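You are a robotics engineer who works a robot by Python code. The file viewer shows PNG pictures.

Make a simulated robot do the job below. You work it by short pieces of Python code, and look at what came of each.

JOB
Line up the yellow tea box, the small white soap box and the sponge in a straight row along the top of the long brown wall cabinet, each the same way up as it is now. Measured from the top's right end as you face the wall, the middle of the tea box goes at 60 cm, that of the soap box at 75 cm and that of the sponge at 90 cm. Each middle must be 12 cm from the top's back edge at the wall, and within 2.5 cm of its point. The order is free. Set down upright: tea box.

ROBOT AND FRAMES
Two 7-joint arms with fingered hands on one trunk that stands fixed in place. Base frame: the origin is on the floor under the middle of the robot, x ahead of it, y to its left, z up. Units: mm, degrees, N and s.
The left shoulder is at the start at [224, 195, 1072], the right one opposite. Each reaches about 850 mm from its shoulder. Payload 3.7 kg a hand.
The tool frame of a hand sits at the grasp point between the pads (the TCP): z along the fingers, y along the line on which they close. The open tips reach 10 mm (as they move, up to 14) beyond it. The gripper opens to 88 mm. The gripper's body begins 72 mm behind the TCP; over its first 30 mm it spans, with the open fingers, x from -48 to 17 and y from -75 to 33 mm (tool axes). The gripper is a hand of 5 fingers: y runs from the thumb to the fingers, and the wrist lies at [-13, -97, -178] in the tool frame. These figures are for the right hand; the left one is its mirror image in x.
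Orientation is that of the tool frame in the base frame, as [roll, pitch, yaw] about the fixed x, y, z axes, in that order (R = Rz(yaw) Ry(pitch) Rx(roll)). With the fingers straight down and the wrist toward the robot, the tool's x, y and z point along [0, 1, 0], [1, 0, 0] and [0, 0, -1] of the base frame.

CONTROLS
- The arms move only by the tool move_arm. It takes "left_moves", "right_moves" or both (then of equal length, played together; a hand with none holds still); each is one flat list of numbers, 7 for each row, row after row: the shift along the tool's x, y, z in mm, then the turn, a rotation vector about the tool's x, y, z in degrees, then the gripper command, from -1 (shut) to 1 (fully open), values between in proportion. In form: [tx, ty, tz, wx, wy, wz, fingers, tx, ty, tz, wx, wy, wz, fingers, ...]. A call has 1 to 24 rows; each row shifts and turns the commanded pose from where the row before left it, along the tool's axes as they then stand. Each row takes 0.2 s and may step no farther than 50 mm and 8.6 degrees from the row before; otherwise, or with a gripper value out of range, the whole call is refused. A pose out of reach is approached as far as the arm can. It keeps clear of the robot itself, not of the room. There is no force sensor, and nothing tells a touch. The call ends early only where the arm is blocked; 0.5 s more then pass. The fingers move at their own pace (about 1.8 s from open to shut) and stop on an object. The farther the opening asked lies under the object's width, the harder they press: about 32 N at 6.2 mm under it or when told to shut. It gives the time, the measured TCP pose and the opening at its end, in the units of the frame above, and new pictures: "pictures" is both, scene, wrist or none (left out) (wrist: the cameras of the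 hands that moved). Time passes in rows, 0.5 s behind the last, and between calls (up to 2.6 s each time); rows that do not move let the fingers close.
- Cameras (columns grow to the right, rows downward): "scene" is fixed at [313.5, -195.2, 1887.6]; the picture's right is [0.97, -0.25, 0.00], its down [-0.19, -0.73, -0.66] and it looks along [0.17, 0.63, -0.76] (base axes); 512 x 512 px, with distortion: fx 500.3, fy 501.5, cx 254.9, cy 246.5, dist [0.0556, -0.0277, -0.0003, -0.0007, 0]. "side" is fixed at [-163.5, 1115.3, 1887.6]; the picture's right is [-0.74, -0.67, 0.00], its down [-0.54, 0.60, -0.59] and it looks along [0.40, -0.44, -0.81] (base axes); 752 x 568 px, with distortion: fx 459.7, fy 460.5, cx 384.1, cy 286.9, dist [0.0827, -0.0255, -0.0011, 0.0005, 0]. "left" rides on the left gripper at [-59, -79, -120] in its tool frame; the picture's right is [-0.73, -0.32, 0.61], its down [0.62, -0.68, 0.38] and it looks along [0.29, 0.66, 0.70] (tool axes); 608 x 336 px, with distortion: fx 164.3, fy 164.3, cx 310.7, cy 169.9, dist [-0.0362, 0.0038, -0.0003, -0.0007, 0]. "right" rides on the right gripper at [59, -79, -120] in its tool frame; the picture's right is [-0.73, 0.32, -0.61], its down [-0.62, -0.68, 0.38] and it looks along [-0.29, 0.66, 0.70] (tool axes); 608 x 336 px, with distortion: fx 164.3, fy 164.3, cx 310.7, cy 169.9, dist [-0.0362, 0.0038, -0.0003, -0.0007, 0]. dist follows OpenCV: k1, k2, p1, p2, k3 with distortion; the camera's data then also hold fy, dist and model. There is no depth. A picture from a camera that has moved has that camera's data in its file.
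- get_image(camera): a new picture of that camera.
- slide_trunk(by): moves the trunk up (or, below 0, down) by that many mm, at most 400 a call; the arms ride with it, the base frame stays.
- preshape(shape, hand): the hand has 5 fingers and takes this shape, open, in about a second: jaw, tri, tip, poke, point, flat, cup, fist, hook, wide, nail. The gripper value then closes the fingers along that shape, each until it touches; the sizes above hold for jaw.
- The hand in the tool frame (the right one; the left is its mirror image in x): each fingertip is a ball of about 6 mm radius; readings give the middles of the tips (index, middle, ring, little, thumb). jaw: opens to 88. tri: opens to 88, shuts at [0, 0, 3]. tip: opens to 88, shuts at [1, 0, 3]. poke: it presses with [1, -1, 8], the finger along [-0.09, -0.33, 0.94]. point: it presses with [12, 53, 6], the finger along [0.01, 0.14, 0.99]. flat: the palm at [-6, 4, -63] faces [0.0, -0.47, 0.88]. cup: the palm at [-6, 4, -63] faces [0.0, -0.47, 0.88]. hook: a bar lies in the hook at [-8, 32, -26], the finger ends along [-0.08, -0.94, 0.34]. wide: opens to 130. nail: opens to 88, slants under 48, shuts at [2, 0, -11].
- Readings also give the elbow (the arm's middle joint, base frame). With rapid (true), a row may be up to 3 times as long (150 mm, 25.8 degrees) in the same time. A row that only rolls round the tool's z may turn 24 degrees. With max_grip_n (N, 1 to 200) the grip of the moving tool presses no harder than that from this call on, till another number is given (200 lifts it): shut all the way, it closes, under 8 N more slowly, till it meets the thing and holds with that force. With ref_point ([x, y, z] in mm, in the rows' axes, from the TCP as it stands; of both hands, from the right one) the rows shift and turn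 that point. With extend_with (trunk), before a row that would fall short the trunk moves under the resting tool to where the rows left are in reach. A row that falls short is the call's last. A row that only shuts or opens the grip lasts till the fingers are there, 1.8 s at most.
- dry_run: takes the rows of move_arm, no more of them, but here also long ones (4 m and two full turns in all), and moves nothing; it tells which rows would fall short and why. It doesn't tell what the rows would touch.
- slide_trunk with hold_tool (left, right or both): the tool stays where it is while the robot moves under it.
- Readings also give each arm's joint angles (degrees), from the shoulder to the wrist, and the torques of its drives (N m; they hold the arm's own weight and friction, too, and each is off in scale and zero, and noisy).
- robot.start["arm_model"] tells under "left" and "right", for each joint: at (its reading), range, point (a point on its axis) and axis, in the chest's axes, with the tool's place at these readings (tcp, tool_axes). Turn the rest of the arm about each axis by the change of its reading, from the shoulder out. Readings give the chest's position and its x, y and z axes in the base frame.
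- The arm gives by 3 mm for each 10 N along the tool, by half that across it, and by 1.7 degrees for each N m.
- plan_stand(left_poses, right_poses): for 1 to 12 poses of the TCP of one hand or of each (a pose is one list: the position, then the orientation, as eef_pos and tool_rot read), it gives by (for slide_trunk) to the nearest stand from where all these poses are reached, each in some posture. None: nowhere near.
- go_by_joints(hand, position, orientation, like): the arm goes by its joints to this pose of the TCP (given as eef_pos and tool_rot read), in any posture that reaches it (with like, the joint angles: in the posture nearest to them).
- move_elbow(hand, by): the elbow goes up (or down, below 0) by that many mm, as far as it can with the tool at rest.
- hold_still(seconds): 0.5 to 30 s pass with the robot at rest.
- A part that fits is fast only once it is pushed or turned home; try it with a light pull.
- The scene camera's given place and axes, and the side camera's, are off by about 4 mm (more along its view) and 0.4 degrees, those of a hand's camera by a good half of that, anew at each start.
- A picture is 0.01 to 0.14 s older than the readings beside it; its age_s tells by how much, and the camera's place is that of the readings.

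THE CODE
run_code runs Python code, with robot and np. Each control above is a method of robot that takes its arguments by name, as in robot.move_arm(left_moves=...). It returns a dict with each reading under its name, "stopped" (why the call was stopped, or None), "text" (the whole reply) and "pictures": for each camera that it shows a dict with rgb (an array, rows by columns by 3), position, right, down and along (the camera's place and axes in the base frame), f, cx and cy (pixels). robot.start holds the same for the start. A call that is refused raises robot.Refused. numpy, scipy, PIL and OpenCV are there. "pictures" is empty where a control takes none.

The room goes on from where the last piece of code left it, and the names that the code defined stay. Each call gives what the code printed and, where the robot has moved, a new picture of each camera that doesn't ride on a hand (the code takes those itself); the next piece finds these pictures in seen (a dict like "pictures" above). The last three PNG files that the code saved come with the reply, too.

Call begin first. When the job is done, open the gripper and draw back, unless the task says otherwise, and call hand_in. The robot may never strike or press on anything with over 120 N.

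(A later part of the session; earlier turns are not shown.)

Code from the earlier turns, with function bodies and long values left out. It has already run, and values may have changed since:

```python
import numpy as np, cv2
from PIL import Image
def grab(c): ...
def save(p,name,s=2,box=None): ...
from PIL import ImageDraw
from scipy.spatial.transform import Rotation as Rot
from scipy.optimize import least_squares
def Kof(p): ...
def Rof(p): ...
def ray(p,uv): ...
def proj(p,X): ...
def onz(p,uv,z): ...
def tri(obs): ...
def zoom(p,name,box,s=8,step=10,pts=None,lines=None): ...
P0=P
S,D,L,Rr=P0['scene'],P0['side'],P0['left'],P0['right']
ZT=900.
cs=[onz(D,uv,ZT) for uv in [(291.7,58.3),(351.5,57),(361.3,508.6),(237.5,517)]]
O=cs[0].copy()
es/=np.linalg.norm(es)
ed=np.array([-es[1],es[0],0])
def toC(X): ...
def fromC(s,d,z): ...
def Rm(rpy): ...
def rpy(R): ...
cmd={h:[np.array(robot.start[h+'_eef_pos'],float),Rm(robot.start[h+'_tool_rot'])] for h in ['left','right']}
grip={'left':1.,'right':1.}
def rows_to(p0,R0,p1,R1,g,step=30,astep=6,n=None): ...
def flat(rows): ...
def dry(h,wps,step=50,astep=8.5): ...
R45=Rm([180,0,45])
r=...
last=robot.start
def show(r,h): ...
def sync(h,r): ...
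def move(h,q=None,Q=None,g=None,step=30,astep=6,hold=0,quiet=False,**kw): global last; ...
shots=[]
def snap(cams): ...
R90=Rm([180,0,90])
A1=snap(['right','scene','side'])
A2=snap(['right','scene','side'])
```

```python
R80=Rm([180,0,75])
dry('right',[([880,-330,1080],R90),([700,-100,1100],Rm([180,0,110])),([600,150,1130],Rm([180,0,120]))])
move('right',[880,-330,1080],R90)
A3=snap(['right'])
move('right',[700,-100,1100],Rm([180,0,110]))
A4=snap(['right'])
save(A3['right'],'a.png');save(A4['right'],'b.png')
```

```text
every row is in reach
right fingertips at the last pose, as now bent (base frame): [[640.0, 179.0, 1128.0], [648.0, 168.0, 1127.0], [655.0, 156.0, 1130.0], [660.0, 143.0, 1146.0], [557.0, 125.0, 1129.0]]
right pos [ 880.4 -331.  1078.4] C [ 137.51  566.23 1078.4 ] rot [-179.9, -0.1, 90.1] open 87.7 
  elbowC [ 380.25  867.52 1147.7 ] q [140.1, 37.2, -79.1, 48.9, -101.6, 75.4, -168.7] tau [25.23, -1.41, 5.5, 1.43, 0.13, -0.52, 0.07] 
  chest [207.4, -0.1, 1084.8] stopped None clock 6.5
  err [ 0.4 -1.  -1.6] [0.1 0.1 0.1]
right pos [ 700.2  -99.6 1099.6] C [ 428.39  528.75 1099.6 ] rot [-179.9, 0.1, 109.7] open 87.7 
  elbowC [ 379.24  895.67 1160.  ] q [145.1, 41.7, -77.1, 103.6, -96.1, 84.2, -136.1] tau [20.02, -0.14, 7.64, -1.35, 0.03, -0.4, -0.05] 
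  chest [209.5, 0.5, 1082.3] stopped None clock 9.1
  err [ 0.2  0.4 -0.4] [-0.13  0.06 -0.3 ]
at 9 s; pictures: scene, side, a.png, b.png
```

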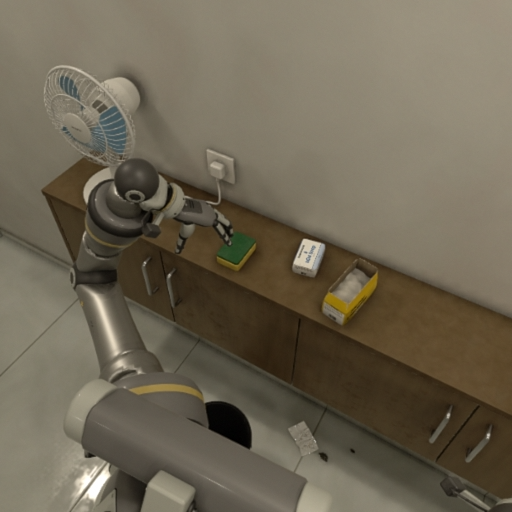

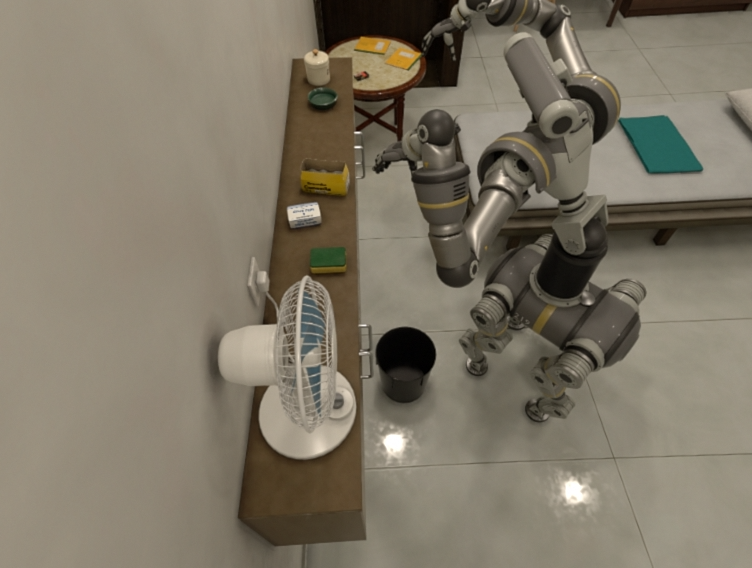

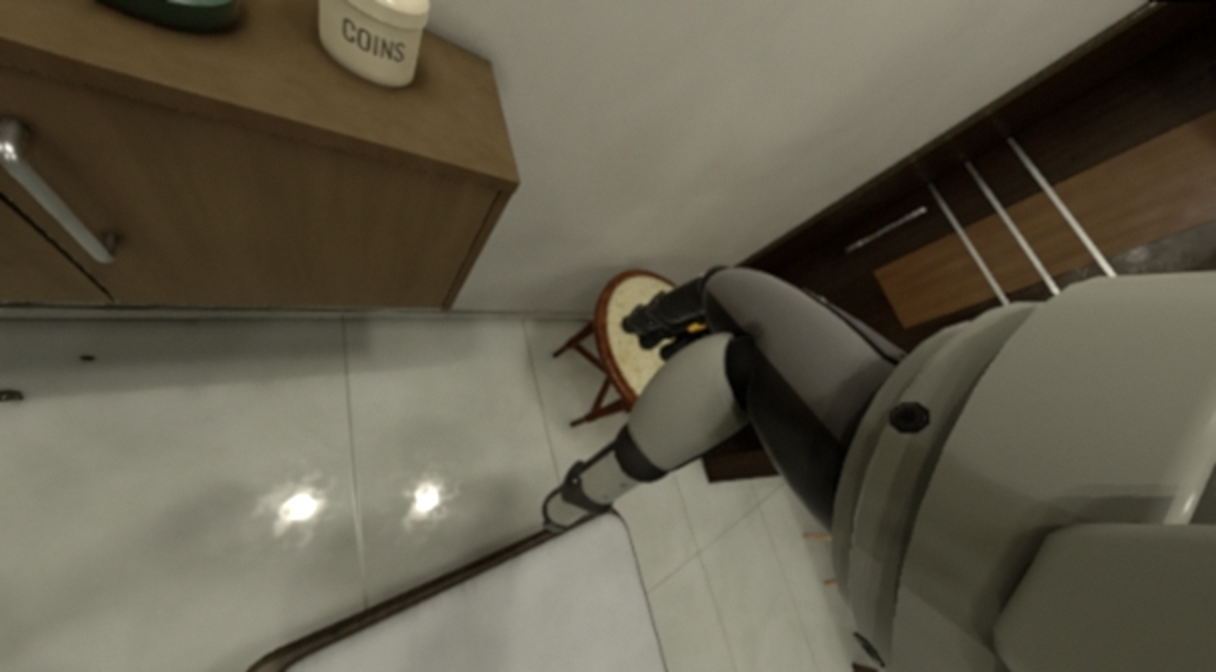

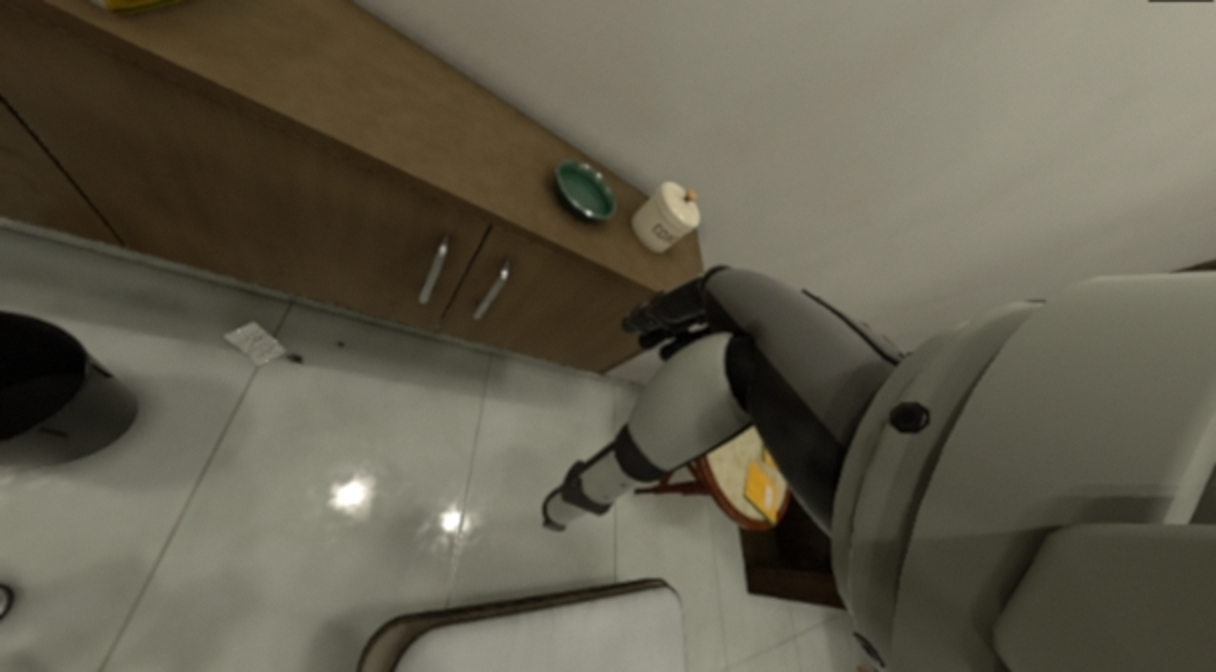

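```python
R150=Rm([180,0,150])
dry('right',[([640,40,1100],R150)])
move('right',[640,40,1100],R150)
A5=snap(['right'])
move('left',fromC(1020,260,1130),R45)
B1=snap(['left','scene','side'])
save(A5['right'],'a.png');save(B1['left'],'b.png')
```

```text
every row is in reach
right fingertips at the last pose, as now bent (base frame): [[661.0, 85.0, 1098.0], [673.0, 79.0, 1097.0], [685.0, 72.0, 1100.0], [696.0, 64.0, 1116.0], [616.0, -3.0, 1099.0]]
right pos [ 641.2   39.4 1100.4] C [ 568.15  471.56 1100.4 ] rot [-179.9, 0.1, 149.9] open 87.7 
  elbowC [ 396.83  811.45 1153.5 ] q [140.2, 27.0, -70.9, 100.5, -83.7, 77.0, -161.9] tau [20.74, 0.63, 7.09, -0.68, 0.09, -0.58, 0.1] 
  chest [208.5, 1.2, 1084.5] stopped None clock 11.1
  err [ 1.2 -0.6  0.4] [-0.14 -0.04 -0.1 ]
left pos [ 469.6  507.7 1129.6] C [1019.69  259.77 1129.6 ] rot [-179.9, 0.2, 45.0] open 87.5 
  elbowC [1219.2  426.4 1078. ] q [-28.1, 83.7, 113.2, 90.7, 117.6, -111.0, -34.2] tau [3.81, 6.63, 5.76, 0.58, 0.19, 0.25, 0.07] 
  chest [208.5, 1.0, 1084.5] stopped None clock 13.2
  err [ 0.38 -0.05 -0.4 ] [-0.07  0.21 -0.  ]
at 13 s; pictures: scene, side, a.png, b.png
```

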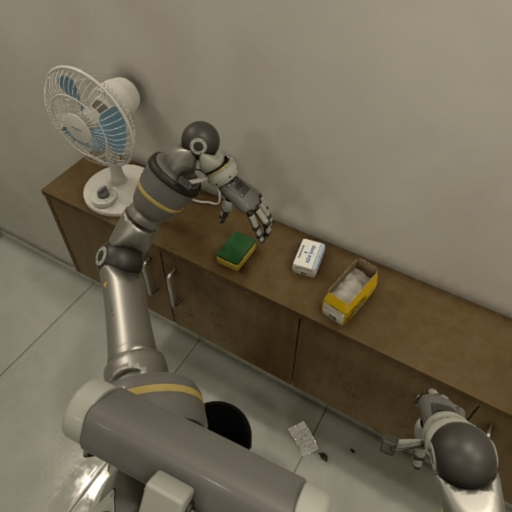

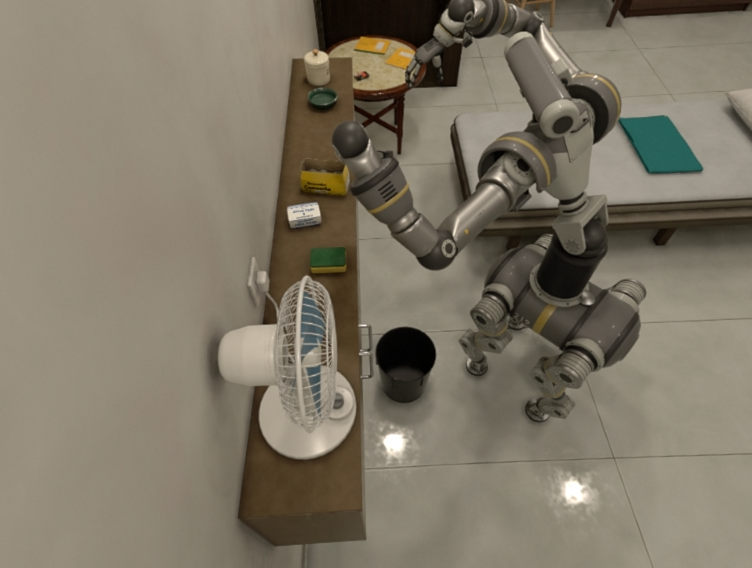

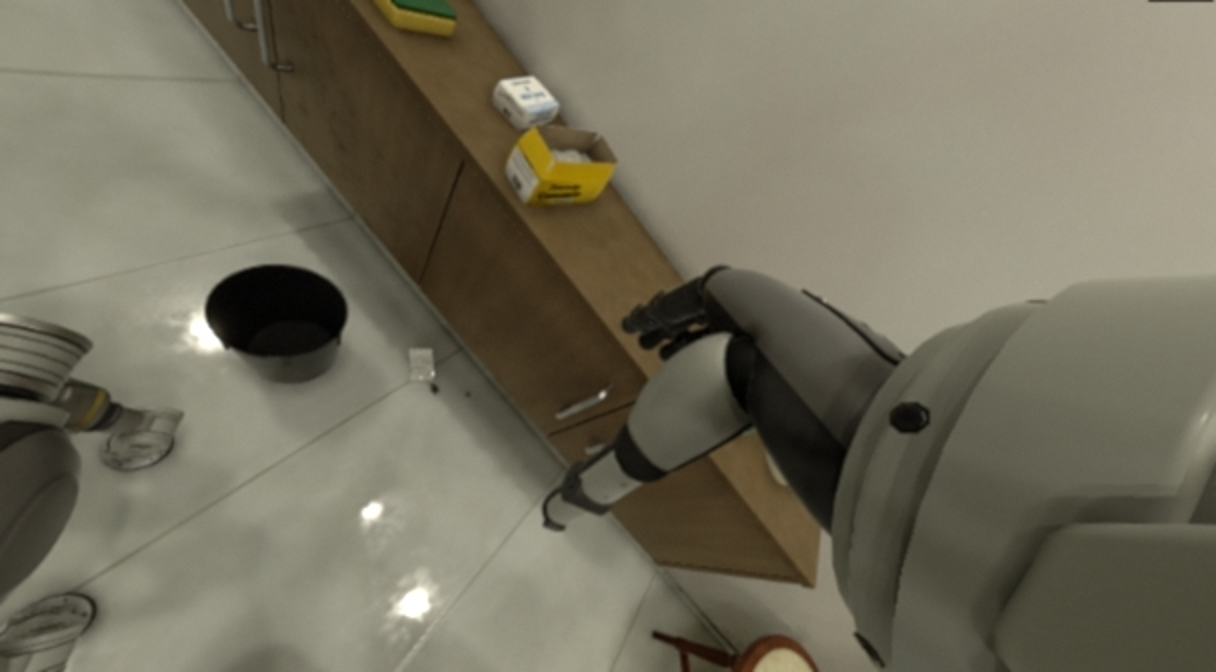

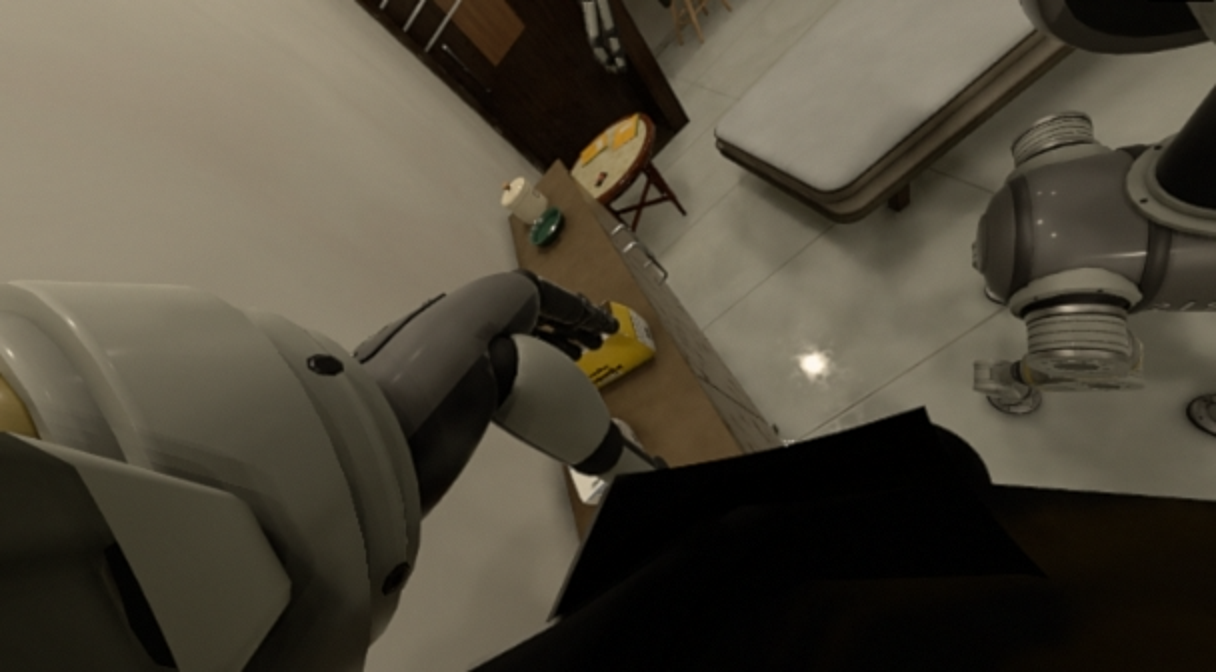

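```python
r=robot.move_elbow(hand='left',by=120); last=r; show(r,'left')
move('left',fromC(900,230,1080),R45)
B2=snap(['left','scene','side','right'])
save(B2['left'],'b.png');save(B2['right'],'a.png')
```

```text
left pos [ 470.   507.3 1129.1] C [1019.13  259.77 1129.1 ] rot [-179.9, 0.2, 45.1] open 87.5 
  elbowC [1234.56  446.84 1101.2 ] q [-62.3, 79.8, 139.3, 91.1, 122.3, -104.6, -37.7] tau [4.06, -2.61, 6.32, 0.18, 0.48, 0.25, 0.07] 
  chest [205.5, 0.3, 1086.7] stopped None clock 14.8
left pos [ 575.3  445.1 1080. ] C [ 900.55  229.81 1080.  ] rot [-179.7, 0.2, 45.2] open 87.5 
  elbowC [1182.15  394.88 1088.  ] q [-57.1, 91.7, 127.1, 95.1, 114.6, -92.4, -30.2] tau [7.15, -1.14, 6.85, 0.3, 0.41, 0.35, 0.03] 
  chest [208.5, -0.7, 1083.6] stopped None clock 16.3
  err [-0.26  0.52  0.  ] [0.07 0.35 0.2 ]
at 16 s; pictures: scene, side, b.png, a.png
```

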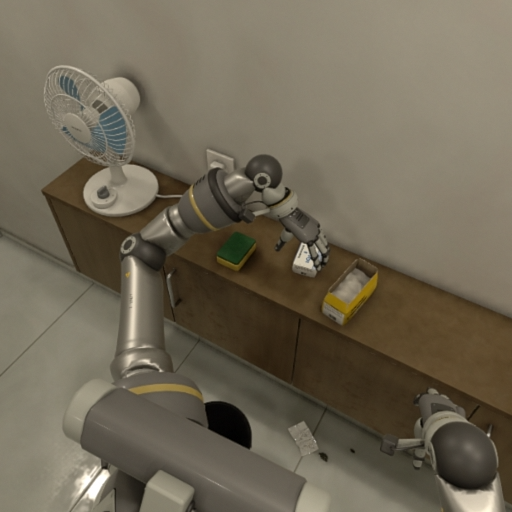

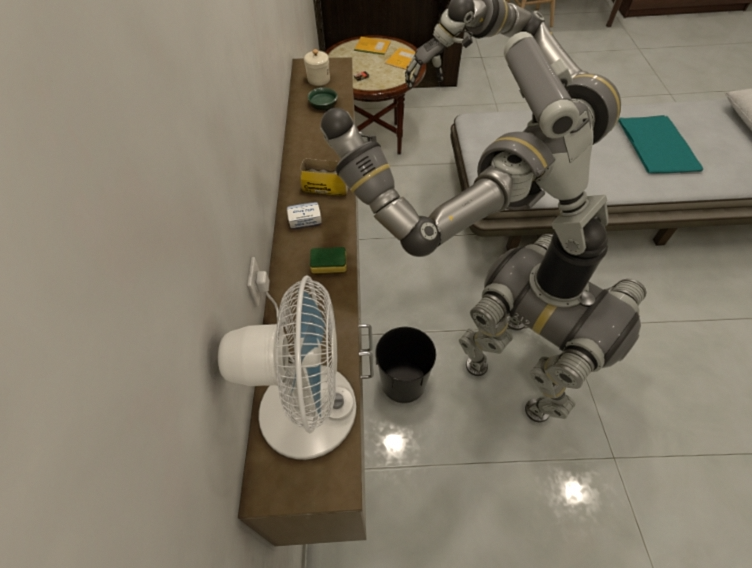

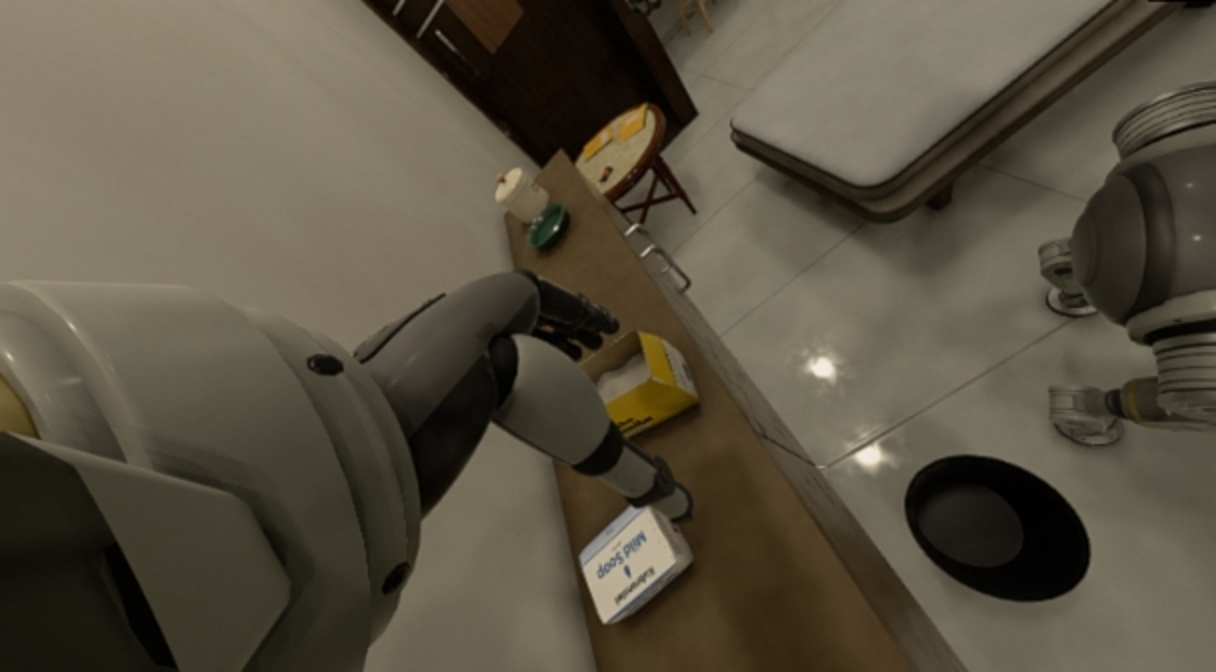

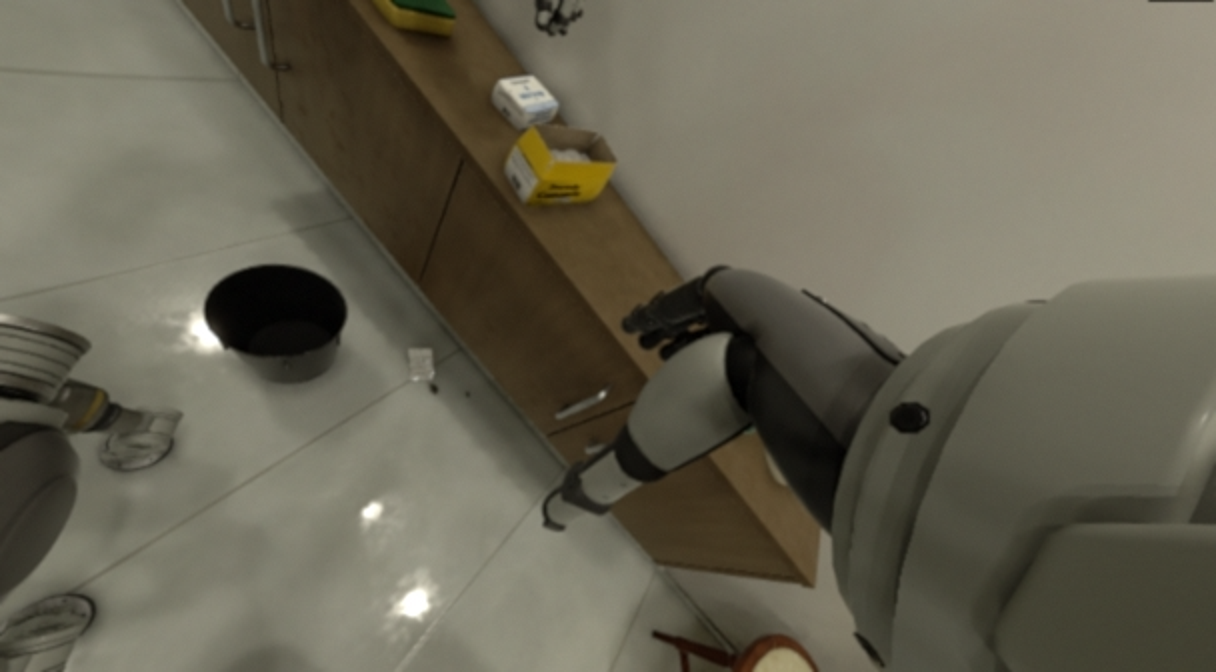

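```python
move('left',fromC(900,140,1060),R45)
B3=snap(['left','scene','side'])
move('left',fromC(760,160,1060),R45)
B4=snap(['left','scene','side','right'])
save(B3['left'],'a.png');save(B4['left'],'b.png')
```

```text
left pos [ 638.4  510.9 1059.3] C [ 902.06  138.66 1059.3 ] rot [-179.7, 0.2, 45.2] open 87.5 
  elbowC [1133.77  359.88 1096.  ] q [-45.3, 101.4, 111.8, 71.4, 110.5, -94.2, -45.2] tau [11.06, 2.6, 6.96, 1.1, 0.36, 0.15, 0.06] 
  chest [209.5, -0.3, 1083.5] stopped None clock 18.2
  err [-0.52  2.4  -0.7 ] [0.07 0.35 0.2 ]
left pos [ 725.4  395.8 1059.3] C [ 759.24  159.16 1059.3 ] rot [-179.8, 0.2, 45.2] open 87.5 
  elbowC [1060.03  331.43 1104.5 ] q [-46.3, 115.0, 110.0, 73.9, 106.4, -85.6, -32.2] tau [14.34, 1.15, 6.78, 0.66, 0.31, 0.35, 0.02] 
  chest [208.4, 0.3, 1085.0] stopped None clock 20.2
  err [ 1.13  0.06 -0.7 ] [-0.    0.28  0.2 ]
at 20 s; pictures: scene, side, a.png, b.png
```

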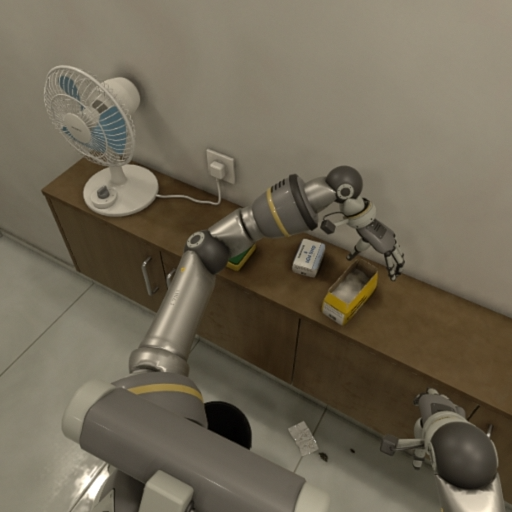

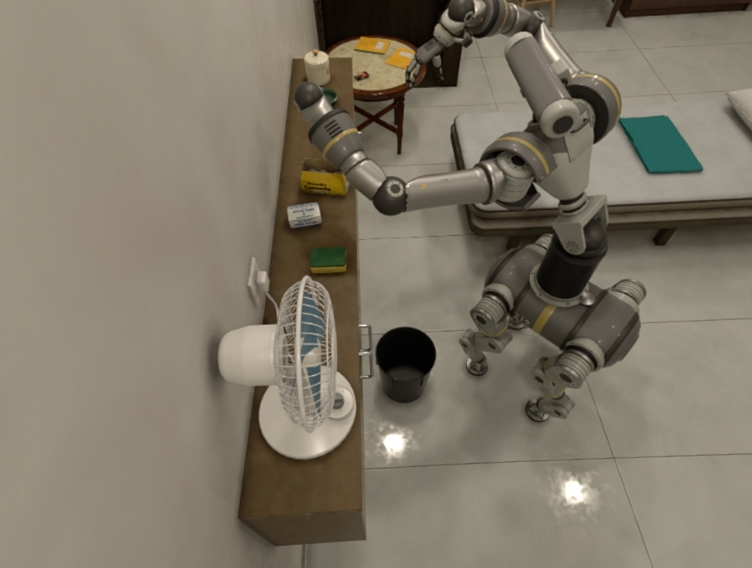

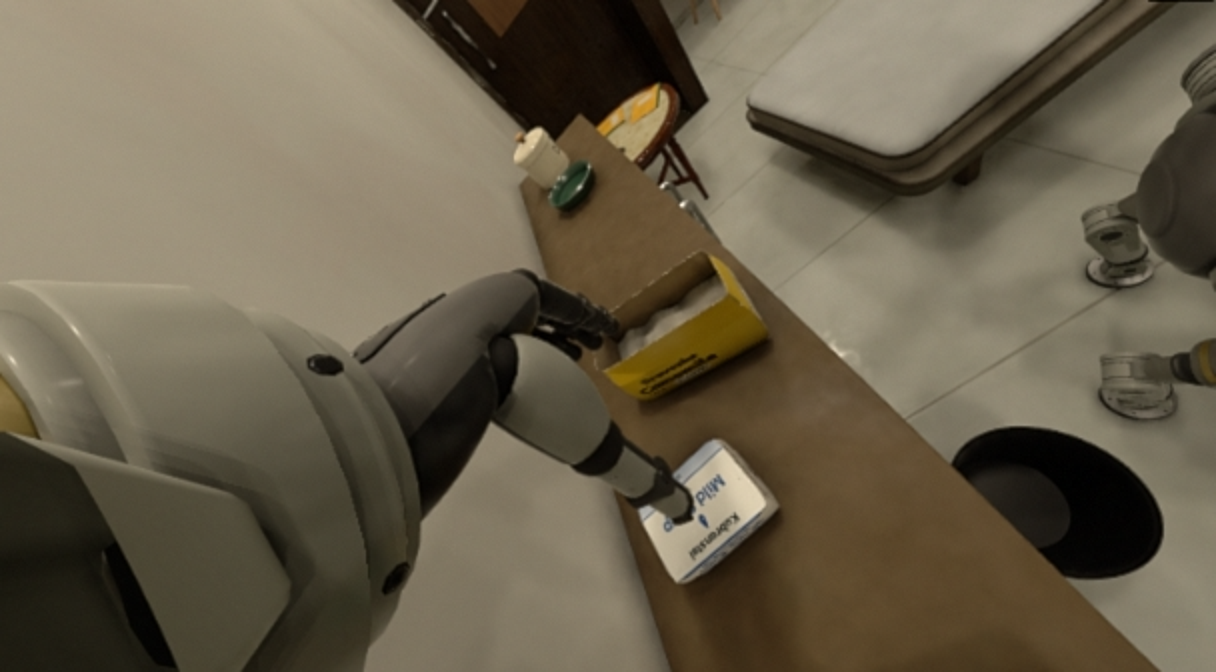

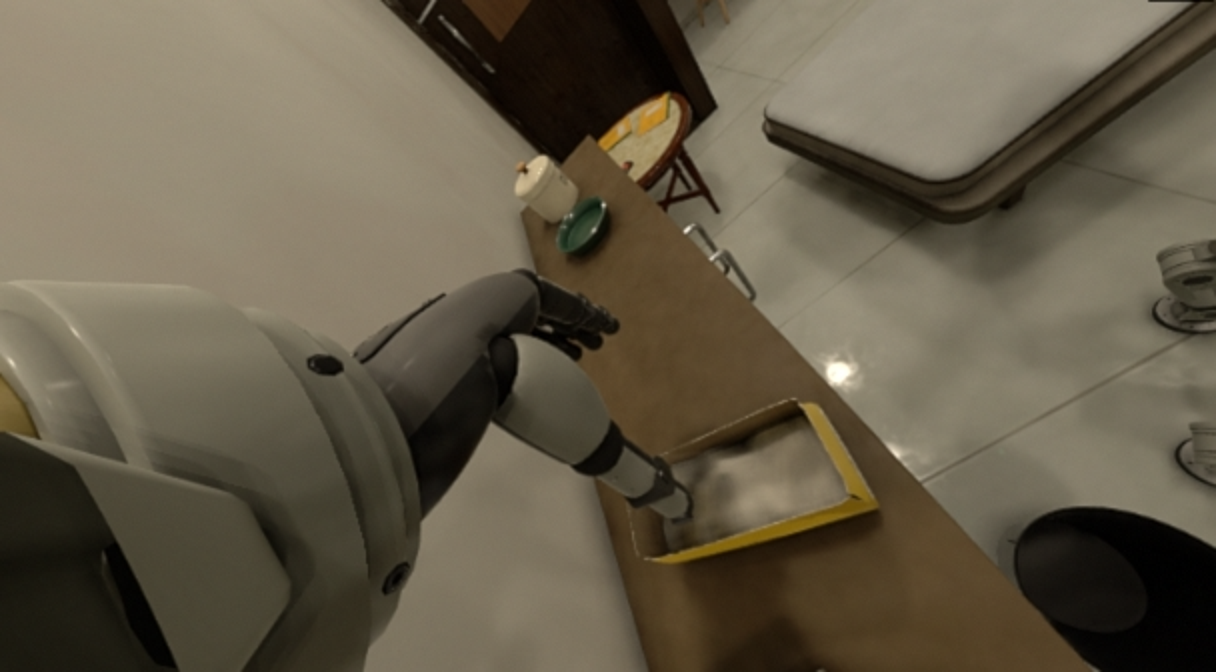

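```python
V=dict(S=B4['scene'],D=P0['side'],L0=P0['left'],R0=P0['right'],R1=A1['right'],R2=A2['right'],R3=A3['right'],R4=A4['right'],R5=A5['right'],L1=B1['left'],L2=B2['left'],L3=B3['left'],L4=B4['left'])
def patches(X,name,hw=12,s=9,views=None,cols=5):
    ims=[]
    for k,p in (views or V).items():
        if (np.array(X)-p['position'])@p['along']<30: continue
        uv=proj(p,X)[0]; H,W=p['rgb'].shape[:2]
        if not(0<=uv[0]<W and 0<=uv[1]<H): continue
        u,v=int(round(uv[0])),int(round(uv[1]))
        im=zoom(p,'_t.png',(u-hw,v-hw,u+hw+1,v+hw+1),s,5,pts=[X]); ImageDraw.Draw(im).text((im.width-30,im.height-14),k,fill=(255,0,255)); ims.append(im)
    w=ims[0].width+4; out=Image.new('RGB',(w*cols,w*(-(-len(ims)//cols))))
    for i,im in enumerate(ims): out.paste(im,((i%cols)*w,(i//cols)*w))
    import os; os.remove('_t.png'); out.save(name)
h=lambda x,y:(x/2-.25,y/2-.25)
knob,r=tri([(V['R2'],h(553,127)),(V['R4'],h(691,196)),(V['L4'],h(521,166)),(V['R1'],h(670,202))]);print(knob,r)
logo,r=tri([(V['L2'],h(627,572)),(V['L3'],h(703,521)),(V['R5'],h(527,89)),(V['R0'],h(192,18))]);print(logo,r)
spot,r=tri([(V['R1'],h(339,387)),(V['R2'],h(200,401)),(V['R3'],h(87,358)),(V['R5'],h(468,394)),(V['L0'],h(790,366))]);print(spot,r)
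patches(knob,'a.png');patches(logo,'b.png');patches(spot,'c.png')
```

```text
[1155.96   32.59 1007.01] [0.24 1.22 0.68 1.3 ]
[643.68 566.86 939.94] [1.2  0.84 2.67 2.91]
[831.25 363.52   7.41] [3.19 0.86 4.32 6.01 4.14]
at 20 s; pictures: a.png, b.png, c.png
```

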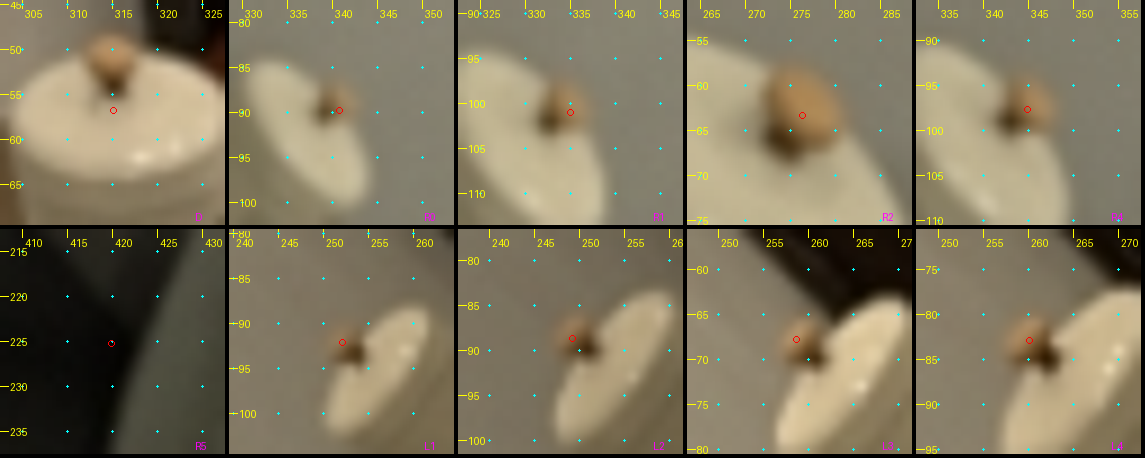

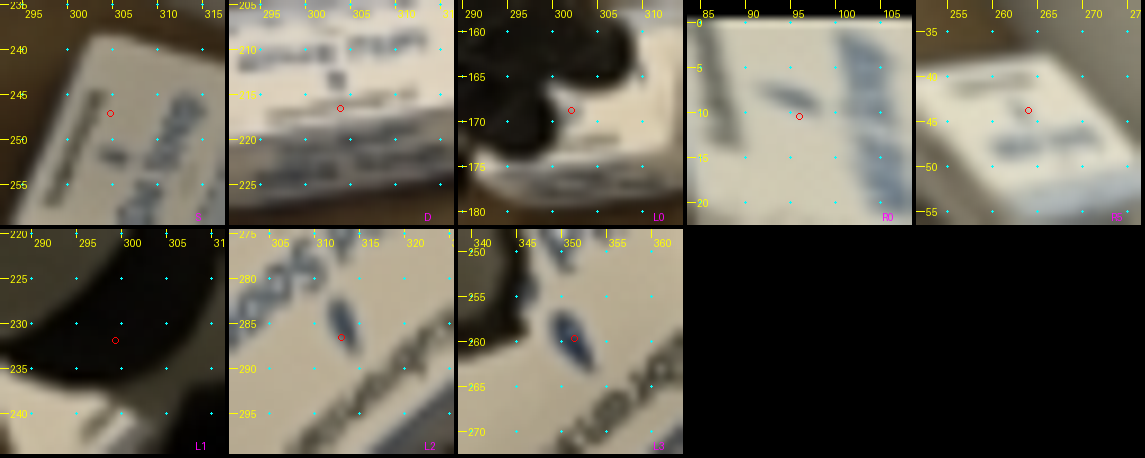

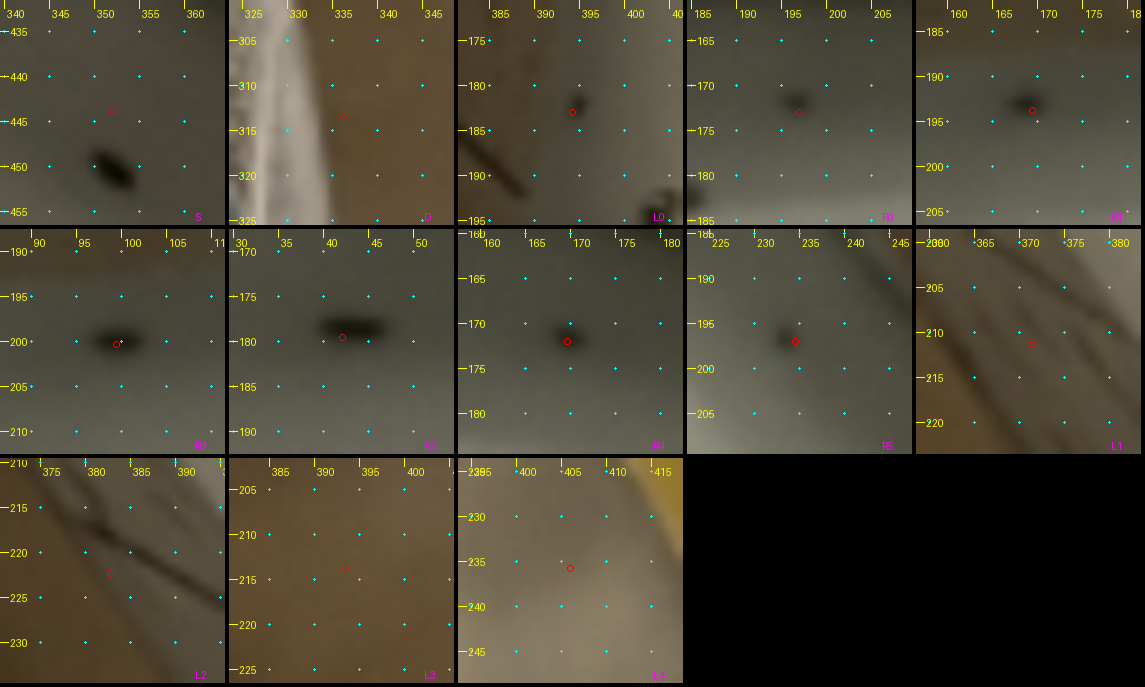

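```python
obsP={
'knob':dict(D=(314.7,51.0),R0=(340.4,89.0),R1=(334.5,100.7),R2=(276.2,63.0),R4=(345.1,97.6),L1=(252.3,92.3),L2=(249.6,88.8),L3=(259.1,68.0),L4=(260.2,82.9)),
'logo':dict(S=(305.2,252.0),D=(302.4,213.3),R0=(95.0,8.6),R5=(263.0,44.0),L2=(313.2,285.3),L3=(351.3,260.0)),
'spot':dict(S=(352.2,450.5),L0=(394.8,182.2),R0=(196.7,172.0),R1=(168.8,193.2),R2=(99.5,200.0),R3=(43.3,178.6),R4=(169.9,171.6),R5=(233.6,196.8)),
}
obsC={'FR':dict(D=(351.5,57),R0=(351.3,128.2),R2=h(626,277),R3=h(519,181),L2=h(561,149),L3=h(580,114),L4=h(589,134),L1=h(558,160),R5=h(815,585)),
'BR':dict(D=(291.7,58.3),R2=h(590,164),R3=h(491,61),L2=h(504,215),L3=h(518,186),L4=h(520,213)),
'FL':dict(S=(40.5,189.7),D=(361.3,508.6)),'BL':dict(D=(237.5,517))}
camidx={'scene':0,'side':1,'left':2,'right':3}
def corr(p,x,e=None):
    c=x[6*camidx[p['cam']]:][:6].copy()
    if e is not None: c=c+e
    q=dict(p); R=Rof(p); U,_,Vt=np.linalg.svd(R); R=U@Vt
    q['position']=np.array(p['position'])+R.T@c[:3]
    R2=Rot.from_rotvec(np.radians(c[3:])).as_matrix()@R
    q['right'],q['down'],q['along']=R2
    return q
keys=list(V); hk=[k for k in keys if k[0] in 'LR']
def cab(x):
    ox,oy,a,zt,Ln,Dp=x[24:30]; e1=np.array([np.cos(np.radians(a)),np.sin(np.radians(a)),0]); e2=np.array([-e1[1],e1[0],0]); o=np.array([ox,oy,zt])
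    return dict(BR=o,FR=o+Dp*e2,BL=o+Ln*e1,FL=o+Ln*e1+Dp*e2)
pn=list(obsP)
edges={'back':('BR','BL'),'front':('FR','FL'),'rend':('BR','FR'),'lend':('BL','FL')}
obsE={}
def views(x):
    n=30+3*len(pn)
    return {k:corr(V[k],x,x[n+6*hk.index(k):][:6] if k in hk else None) for k in keys}
def res(x,detail=False):
    W=views(x);C=cab(x);out=[];det={}
    for i in range(4):
        sg=np.array([3,3,5,.4,.4,.4]) if i<2 else np.array([2,2,2.5,.25,.25,.25])
        out.append(x[6*i:6*i+6]/sg)
    n=30+3*len(pn)
    out.append((x[n:].reshape(-1,6)/np.array([.6,.6,.6,.1,.1,.1])).ravel())
    for i,nm in enumerate(pn):
        for k,uv in obsP[nm].items():
            e=proj(W[k],x[30+3*i:33+3*i])[0]-uv; out.append(e/.4); det[nm,k]=e
    out.append([(x[30+3*pn.index('spot')+2]-2)/3])
    for nm in obsC:
        for k,uv in obsC[nm].items():
            e=proj(W[k],C[nm])[0]-uv; out.append(e/.8); det[nm,k]=e
    for (k,en),rays in obsE.items():
        a,b=[C[c] for c in edges[en]]; p=W[k]
        nrm=np.cross(a-p['position'],b-p['position']); nrm=Rof(p)@nrm; nrm/=np.linalg.norm(nrm[:2])
        e=rays@nrm*p['f']; out.append(e/.5*np.sqrt(3/len(e))); det[en,k]=np.array([e.mean(),e.std(),len(e)])
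    if detail: return det
    return np.concatenate(out)
x0=np.concatenate([np.zeros(24),[O[0],O[1],135.25,900,1700,240],knob,logo,spot,np.zeros(6*len(hk))])
sol=least_squares(res,x0,loss='soft_l1',f_scale=2); X=sol.x
print(X[:24].reshape(4,6),X[24:30],X[30:39])
for k,v in res(X,True).items(): 
    if np.linalg.norm(v)>.8: print(k,v)
```

```text
[[ 0.62 -0.86  1.14 -0.42 -0.01  0.31]
 [ 0.01  1.34  1.07  0.46 -0.02  0.05]
 [-0.21  0.32 -0.87  0.02  0.07 -0.03]
 [ 0.73  1.18 -0.04  0.2  -0.23  0.11]] [1346.45   -1.89  135.24  900.01 1673.16  235.3 ] [1159.47   30.3  1005.68  646.92  568.91  934.66  834.57  359.09    1.93]
('FR', 'R2') [0.17 0.88]
('BR', 'R2') [-0.87 -0.25]
at 20 s; pictures: none, as the robot has not moved
```

```python
from scipy.ndimage import map_coordinates, gaussian_filter
W=views(X);C=cab(X)
def outline(C): return [(C[a],C[b]) for a,b in edges.values()]
ims=[]
for k,box,s in [('R3',(150,0,290,110),6),('R2',(220,40,360,150),6),('D',(270,35,410,145),6),('L4',(230,45,370,155),6)]:
    ims.append(zoom(W[k],'a.png',box,s,10,pts=list(C.values())))
out=Image.new('RGB',(1690,1330))
for i,im in enumerate(ims): out.paste(im,((i%2)*845,(i//2)*665))
out.save('a.png')
```

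```text
at 20 s; pictures: a.png
```

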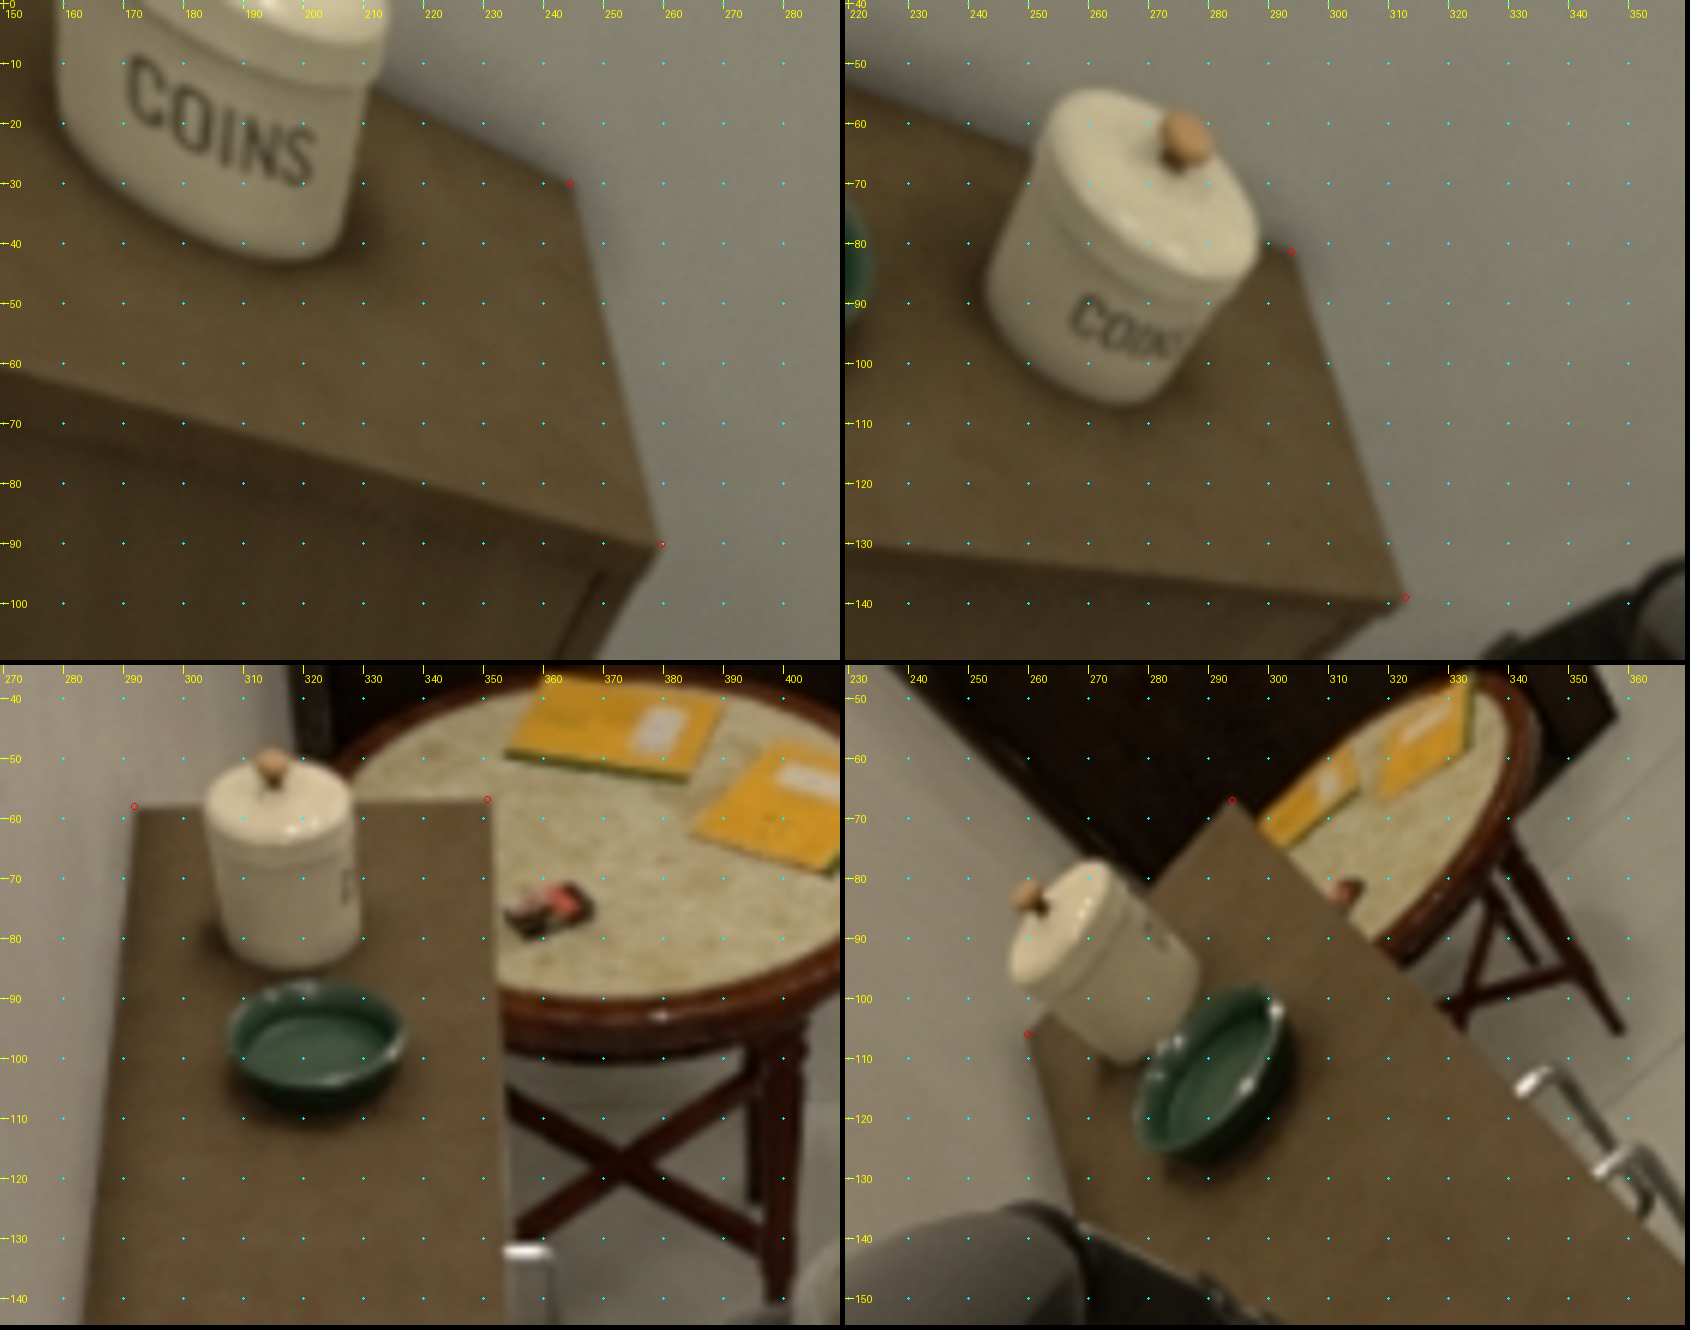

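```python
def brown(c): 
    r,g,b=c; return r>45 and r<150 and 0.68<g/r<0.92 and 0.35<b/r<0.68
def edgepts(p,a,b,cen,n=80):
    img=p['rgb'].astype(float);H,Wd=img.shape[:2];out=[]
    dirn=(b-a)/np.linalg.norm(b-a); inn=(cen-a)-((cen-a)@dirn)*dirn; inn/=np.linalg.norm(inn)
    for t in np.linspace(.03,.97,n):
        Xp=a+(b-a)*t
        v=Xp-p['position']
        if v@p['along']<0.4*np.linalg.norm(v): continue
        u0,u1,u2=proj(p,[Xp,Xp+dirn,Xp+inn])
        if not(8<u0[0]<Wd-8 and 8<u0[1]<H-8): continue
        tg=(u1-u0)/np.linalg.norm(u1-u0); nn=np.array([-tg[1],tg[0]]); nn*=np.sign(nn@(u2-u0))
        ts=np.arange(-5,5.01,.25); prof=np.zeros((len(ts),3))
        for o in(-1.5,0,1.5):
            q=u0+np.outer(ts,nn)+o*tg
            for c in range(3): prof[:,c]+=map_coordinates(img[...,c],[q[:,1],q[:,0]],order=3)/3
        if not brown(prof[-3]): continue
        g=np.linalg.norm(prof[4:]-prof[:-4],axis=1); tt=ts[2:-2]; m=abs(tt)<=2.5
        i=np.argmax(g*m)
        if g[i]<6 or abs(tt[i])>=2.4: continue
        w=np.clip(g-g[i]*.6,0,None)*(abs(tt-tt[i])<=1.5); t0=(w*tt).sum()/w.sum()
        out.append((t0,u0+t0*nn))
    if len(out)<5: return None
    t=np.array([o[0] for o in out]); ok=abs(t-np.median(t))<.8
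    if ok.sum()<5: return None
    uv=np.array([o[1] for o in out])[ok]
    u=cv2.undistortPointsIter(uv[:,None],Kof(p),np.array(p['dist'],float),None,None,(3,100,1e-9))[:,0]
    return np.c_[u,np.ones(len(u))]
cen=sum(C.values())/4
obsE={}
for k in keys:
    for en,(a,b) in edges.items():
        if en=='front' and k in('D','L1','L2'): continue
        e=edgepts(W[k],C[a],C[b],cen,80 if en in('front','back') else 20)
        if e is not None: obsE[k,en]=e
sol=least_squares(res,X,loss='soft_l1',f_scale=2); X=sol.x
print(X[:24].reshape(4,6),X[24:30],X[30:39])
print('sd',np.sqrt(np.diag(np.linalg.inv(sol.jac.T@sol.jac)))[24:30])
for k,v in res(X,True).items(): 
    if len(v)==3 or np.linalg.norm(v)>.8: print(k,v)
W=views(X);C=cab(X)
O=C['BR'].copy();ZT=O[2];O[2]=0;es=(C['BL']-C['BR'])/X[28];ed=np.array([-es[1],es[0],0])
```

```text
[[ 1.26 -1.97  2.16 -0.35 -0.01  0.2 ]
 [-0.23  2.25 -1.18  0.5   0.05 -0.2 ]
 [ 0.46  0.04 -1.05  0.04  0.01 -0.12]
 [ 0.94  0.81  0.78  0.31 -0.18  0.13]] [1346.3    -3.    135.03  899.49 1675.18  237.84] [1158.27   29.47 1004.93  647.51  569.21  932.93  832.83  357.75    2.15]
sd [2.24 1.81 0.11 1.83 3.31 0.81]
('FR', 'R2') [0.44 1.6 ]
('FR', 'R3') [0.52 0.81]
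('FR', 'L1') [-0.16 -0.8 ]
('FR', 'R5') [-0.25  1.48]
('back', 'S') [ 0.1   0.15 35.  ]
('front', 'S') [-0.16  0.08 56.  ]
('lend', 'S') [ 0.04  0.06 16.  ]
('back', 'D') [-0.14  0.12 66.  ]
('rend', 'D') [ 0.12  0.08 11.  ]
('lend', 'D') [ 0.02  0.13 10.  ]
('back', 'L0') [-0.03  0.21 41.  ]
('front', 'L0') [ 0.19  0.14 47.  ]
('back', 'R0') [ 0.16  0.08 31.  ]
('front', 'R0') [-0.01  0.12 48.  ]
('rend', 'R0') [ 0.06  0.05 15.  ]
('back', 'R1') [ 0.05  0.14 32.  ]
('front', 'R1') [ 0.   0.2 35. ]
('rend', 'R1') [ 0.13  0.07 11.  ]
('back', 'R2') [ 0.02  0.08 15.  ]
('front', 'R2') [-0.1   0.09 23.  ]
('rend', 'R2') [-0.04  0.07 20.  ]
('front', 'R3') [-0.16  0.07 15.  ]
('rend', 'R3') [-0.09  0.05 20.  ]
('back', 'R4') [ 0.17  0.07 21.  ]
('front', 'R4') [-0.17  0.06 30.  ]
('rend', 'R4') [-0.02  0.1  11.  ]
('back', 'R5') [ 0.09  0.14 19.  ]
('front', 'R5') [-0.24  0.07 43.  ]
('rend', 'R5') [-0.18  0.11  9.  ]
('back', 'L1') [-0.08  0.08 14.  ]
('rend', 'L1') [-0.03  0.28 14.  ]
('back', 'L2') [-0.02  0.09 19.  ]
('rend', 'L2') [-0.23  0.22 11.  ]
('back', 'L3') [-0.07  0.12 23.  ]
('front', 'L3') [ 0.01  0.18 37.  ]
('rend', 'L3') [-0.08  0.17 13.  ]
('back', 'L4') [ 0.02  0.07 14.  ]
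('front', 'L4') [ 0.08  0.18 39.  ]
('rend', 'L4') [-0.09  0.3  18.  ]
at 20 s; pictures: none, as the robot has not moved
```

```python
def T(obs):
    X_,r=tri([(W[k],uv) for k,uv in obs.items()]); return toC(X_),r
print('tea top FR',T(dict(S=(347,303.5),D=(345,162),L4=h(797,399),R1=h(103,152),L3=h(706,252))))
print('tea top FL',T(dict(S=(328.3,290.5),D=(342.5,173.5),L4=h(850,498),L3=h(728,294))))
print('tea top BL',T(dict(S=(357.5,257),D=(301,170.5),L4=h(638,559),L3=h(602,372))))
print('tea top BR',T(dict(S=(377.5,268),D=(304,157.5),R1=h(175,38))))
print('tea bot FR',T(dict(S=(342.5,325),R1=h(150,230),R0=h(379,176),R5=h(528,205))))
print('tea bot FL',T(dict(S=(321.5,312),D=(345.5,195.5),L3=h(769,337),L2=h(699,402))))
print('tea bot BL',T(dict(D=(301.5,192),L3=h(645,402))))
print('sponge',T(dict(S=(235.8,247.6),D=(327.3,256.2))))
zoom(W['L4'],'a.png',(300,185,450,295),8)
zoom(W['L3'],'b.png',(285,115,405,300),6)
zoom(W['R1'],'c.png',(0,0,120,125),8)
```

```text
tea top FR (array([737.91, 213.77, 978.49]), array([1.07, 1.43, 1.15, 0.98, 1.75]))
tea top FL (array([789.17, 204.37, 980.54]), array([1.29, 2.36, 0.91, 0.94]))
tea top BL (array([769.46,  82.31, 982.36]), array([1.42, 2.98, 3.01, 1.23]))
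tea top BR (array([716.36,  91.42, 983.28]), array([2.07, 0.67, 2.33]))
tea bot FR (array([736.16, 219.14, 902.94]), array([0.36, 1.76, 1.5 , 2.05]))
tea bot FL (array([793.6 , 208.86, 898.57]), array([0.25, 0.7 , 0.46, 0.17]))
tea bot BL (array([769.85,  72.66, 898.28]), array([1.11, 1.11]))
sponge (array([1058.92,  161.81,  929.11]), array([0.43, 0.43]))
at 20 s; pictures: a.png, b.png, c.png
```

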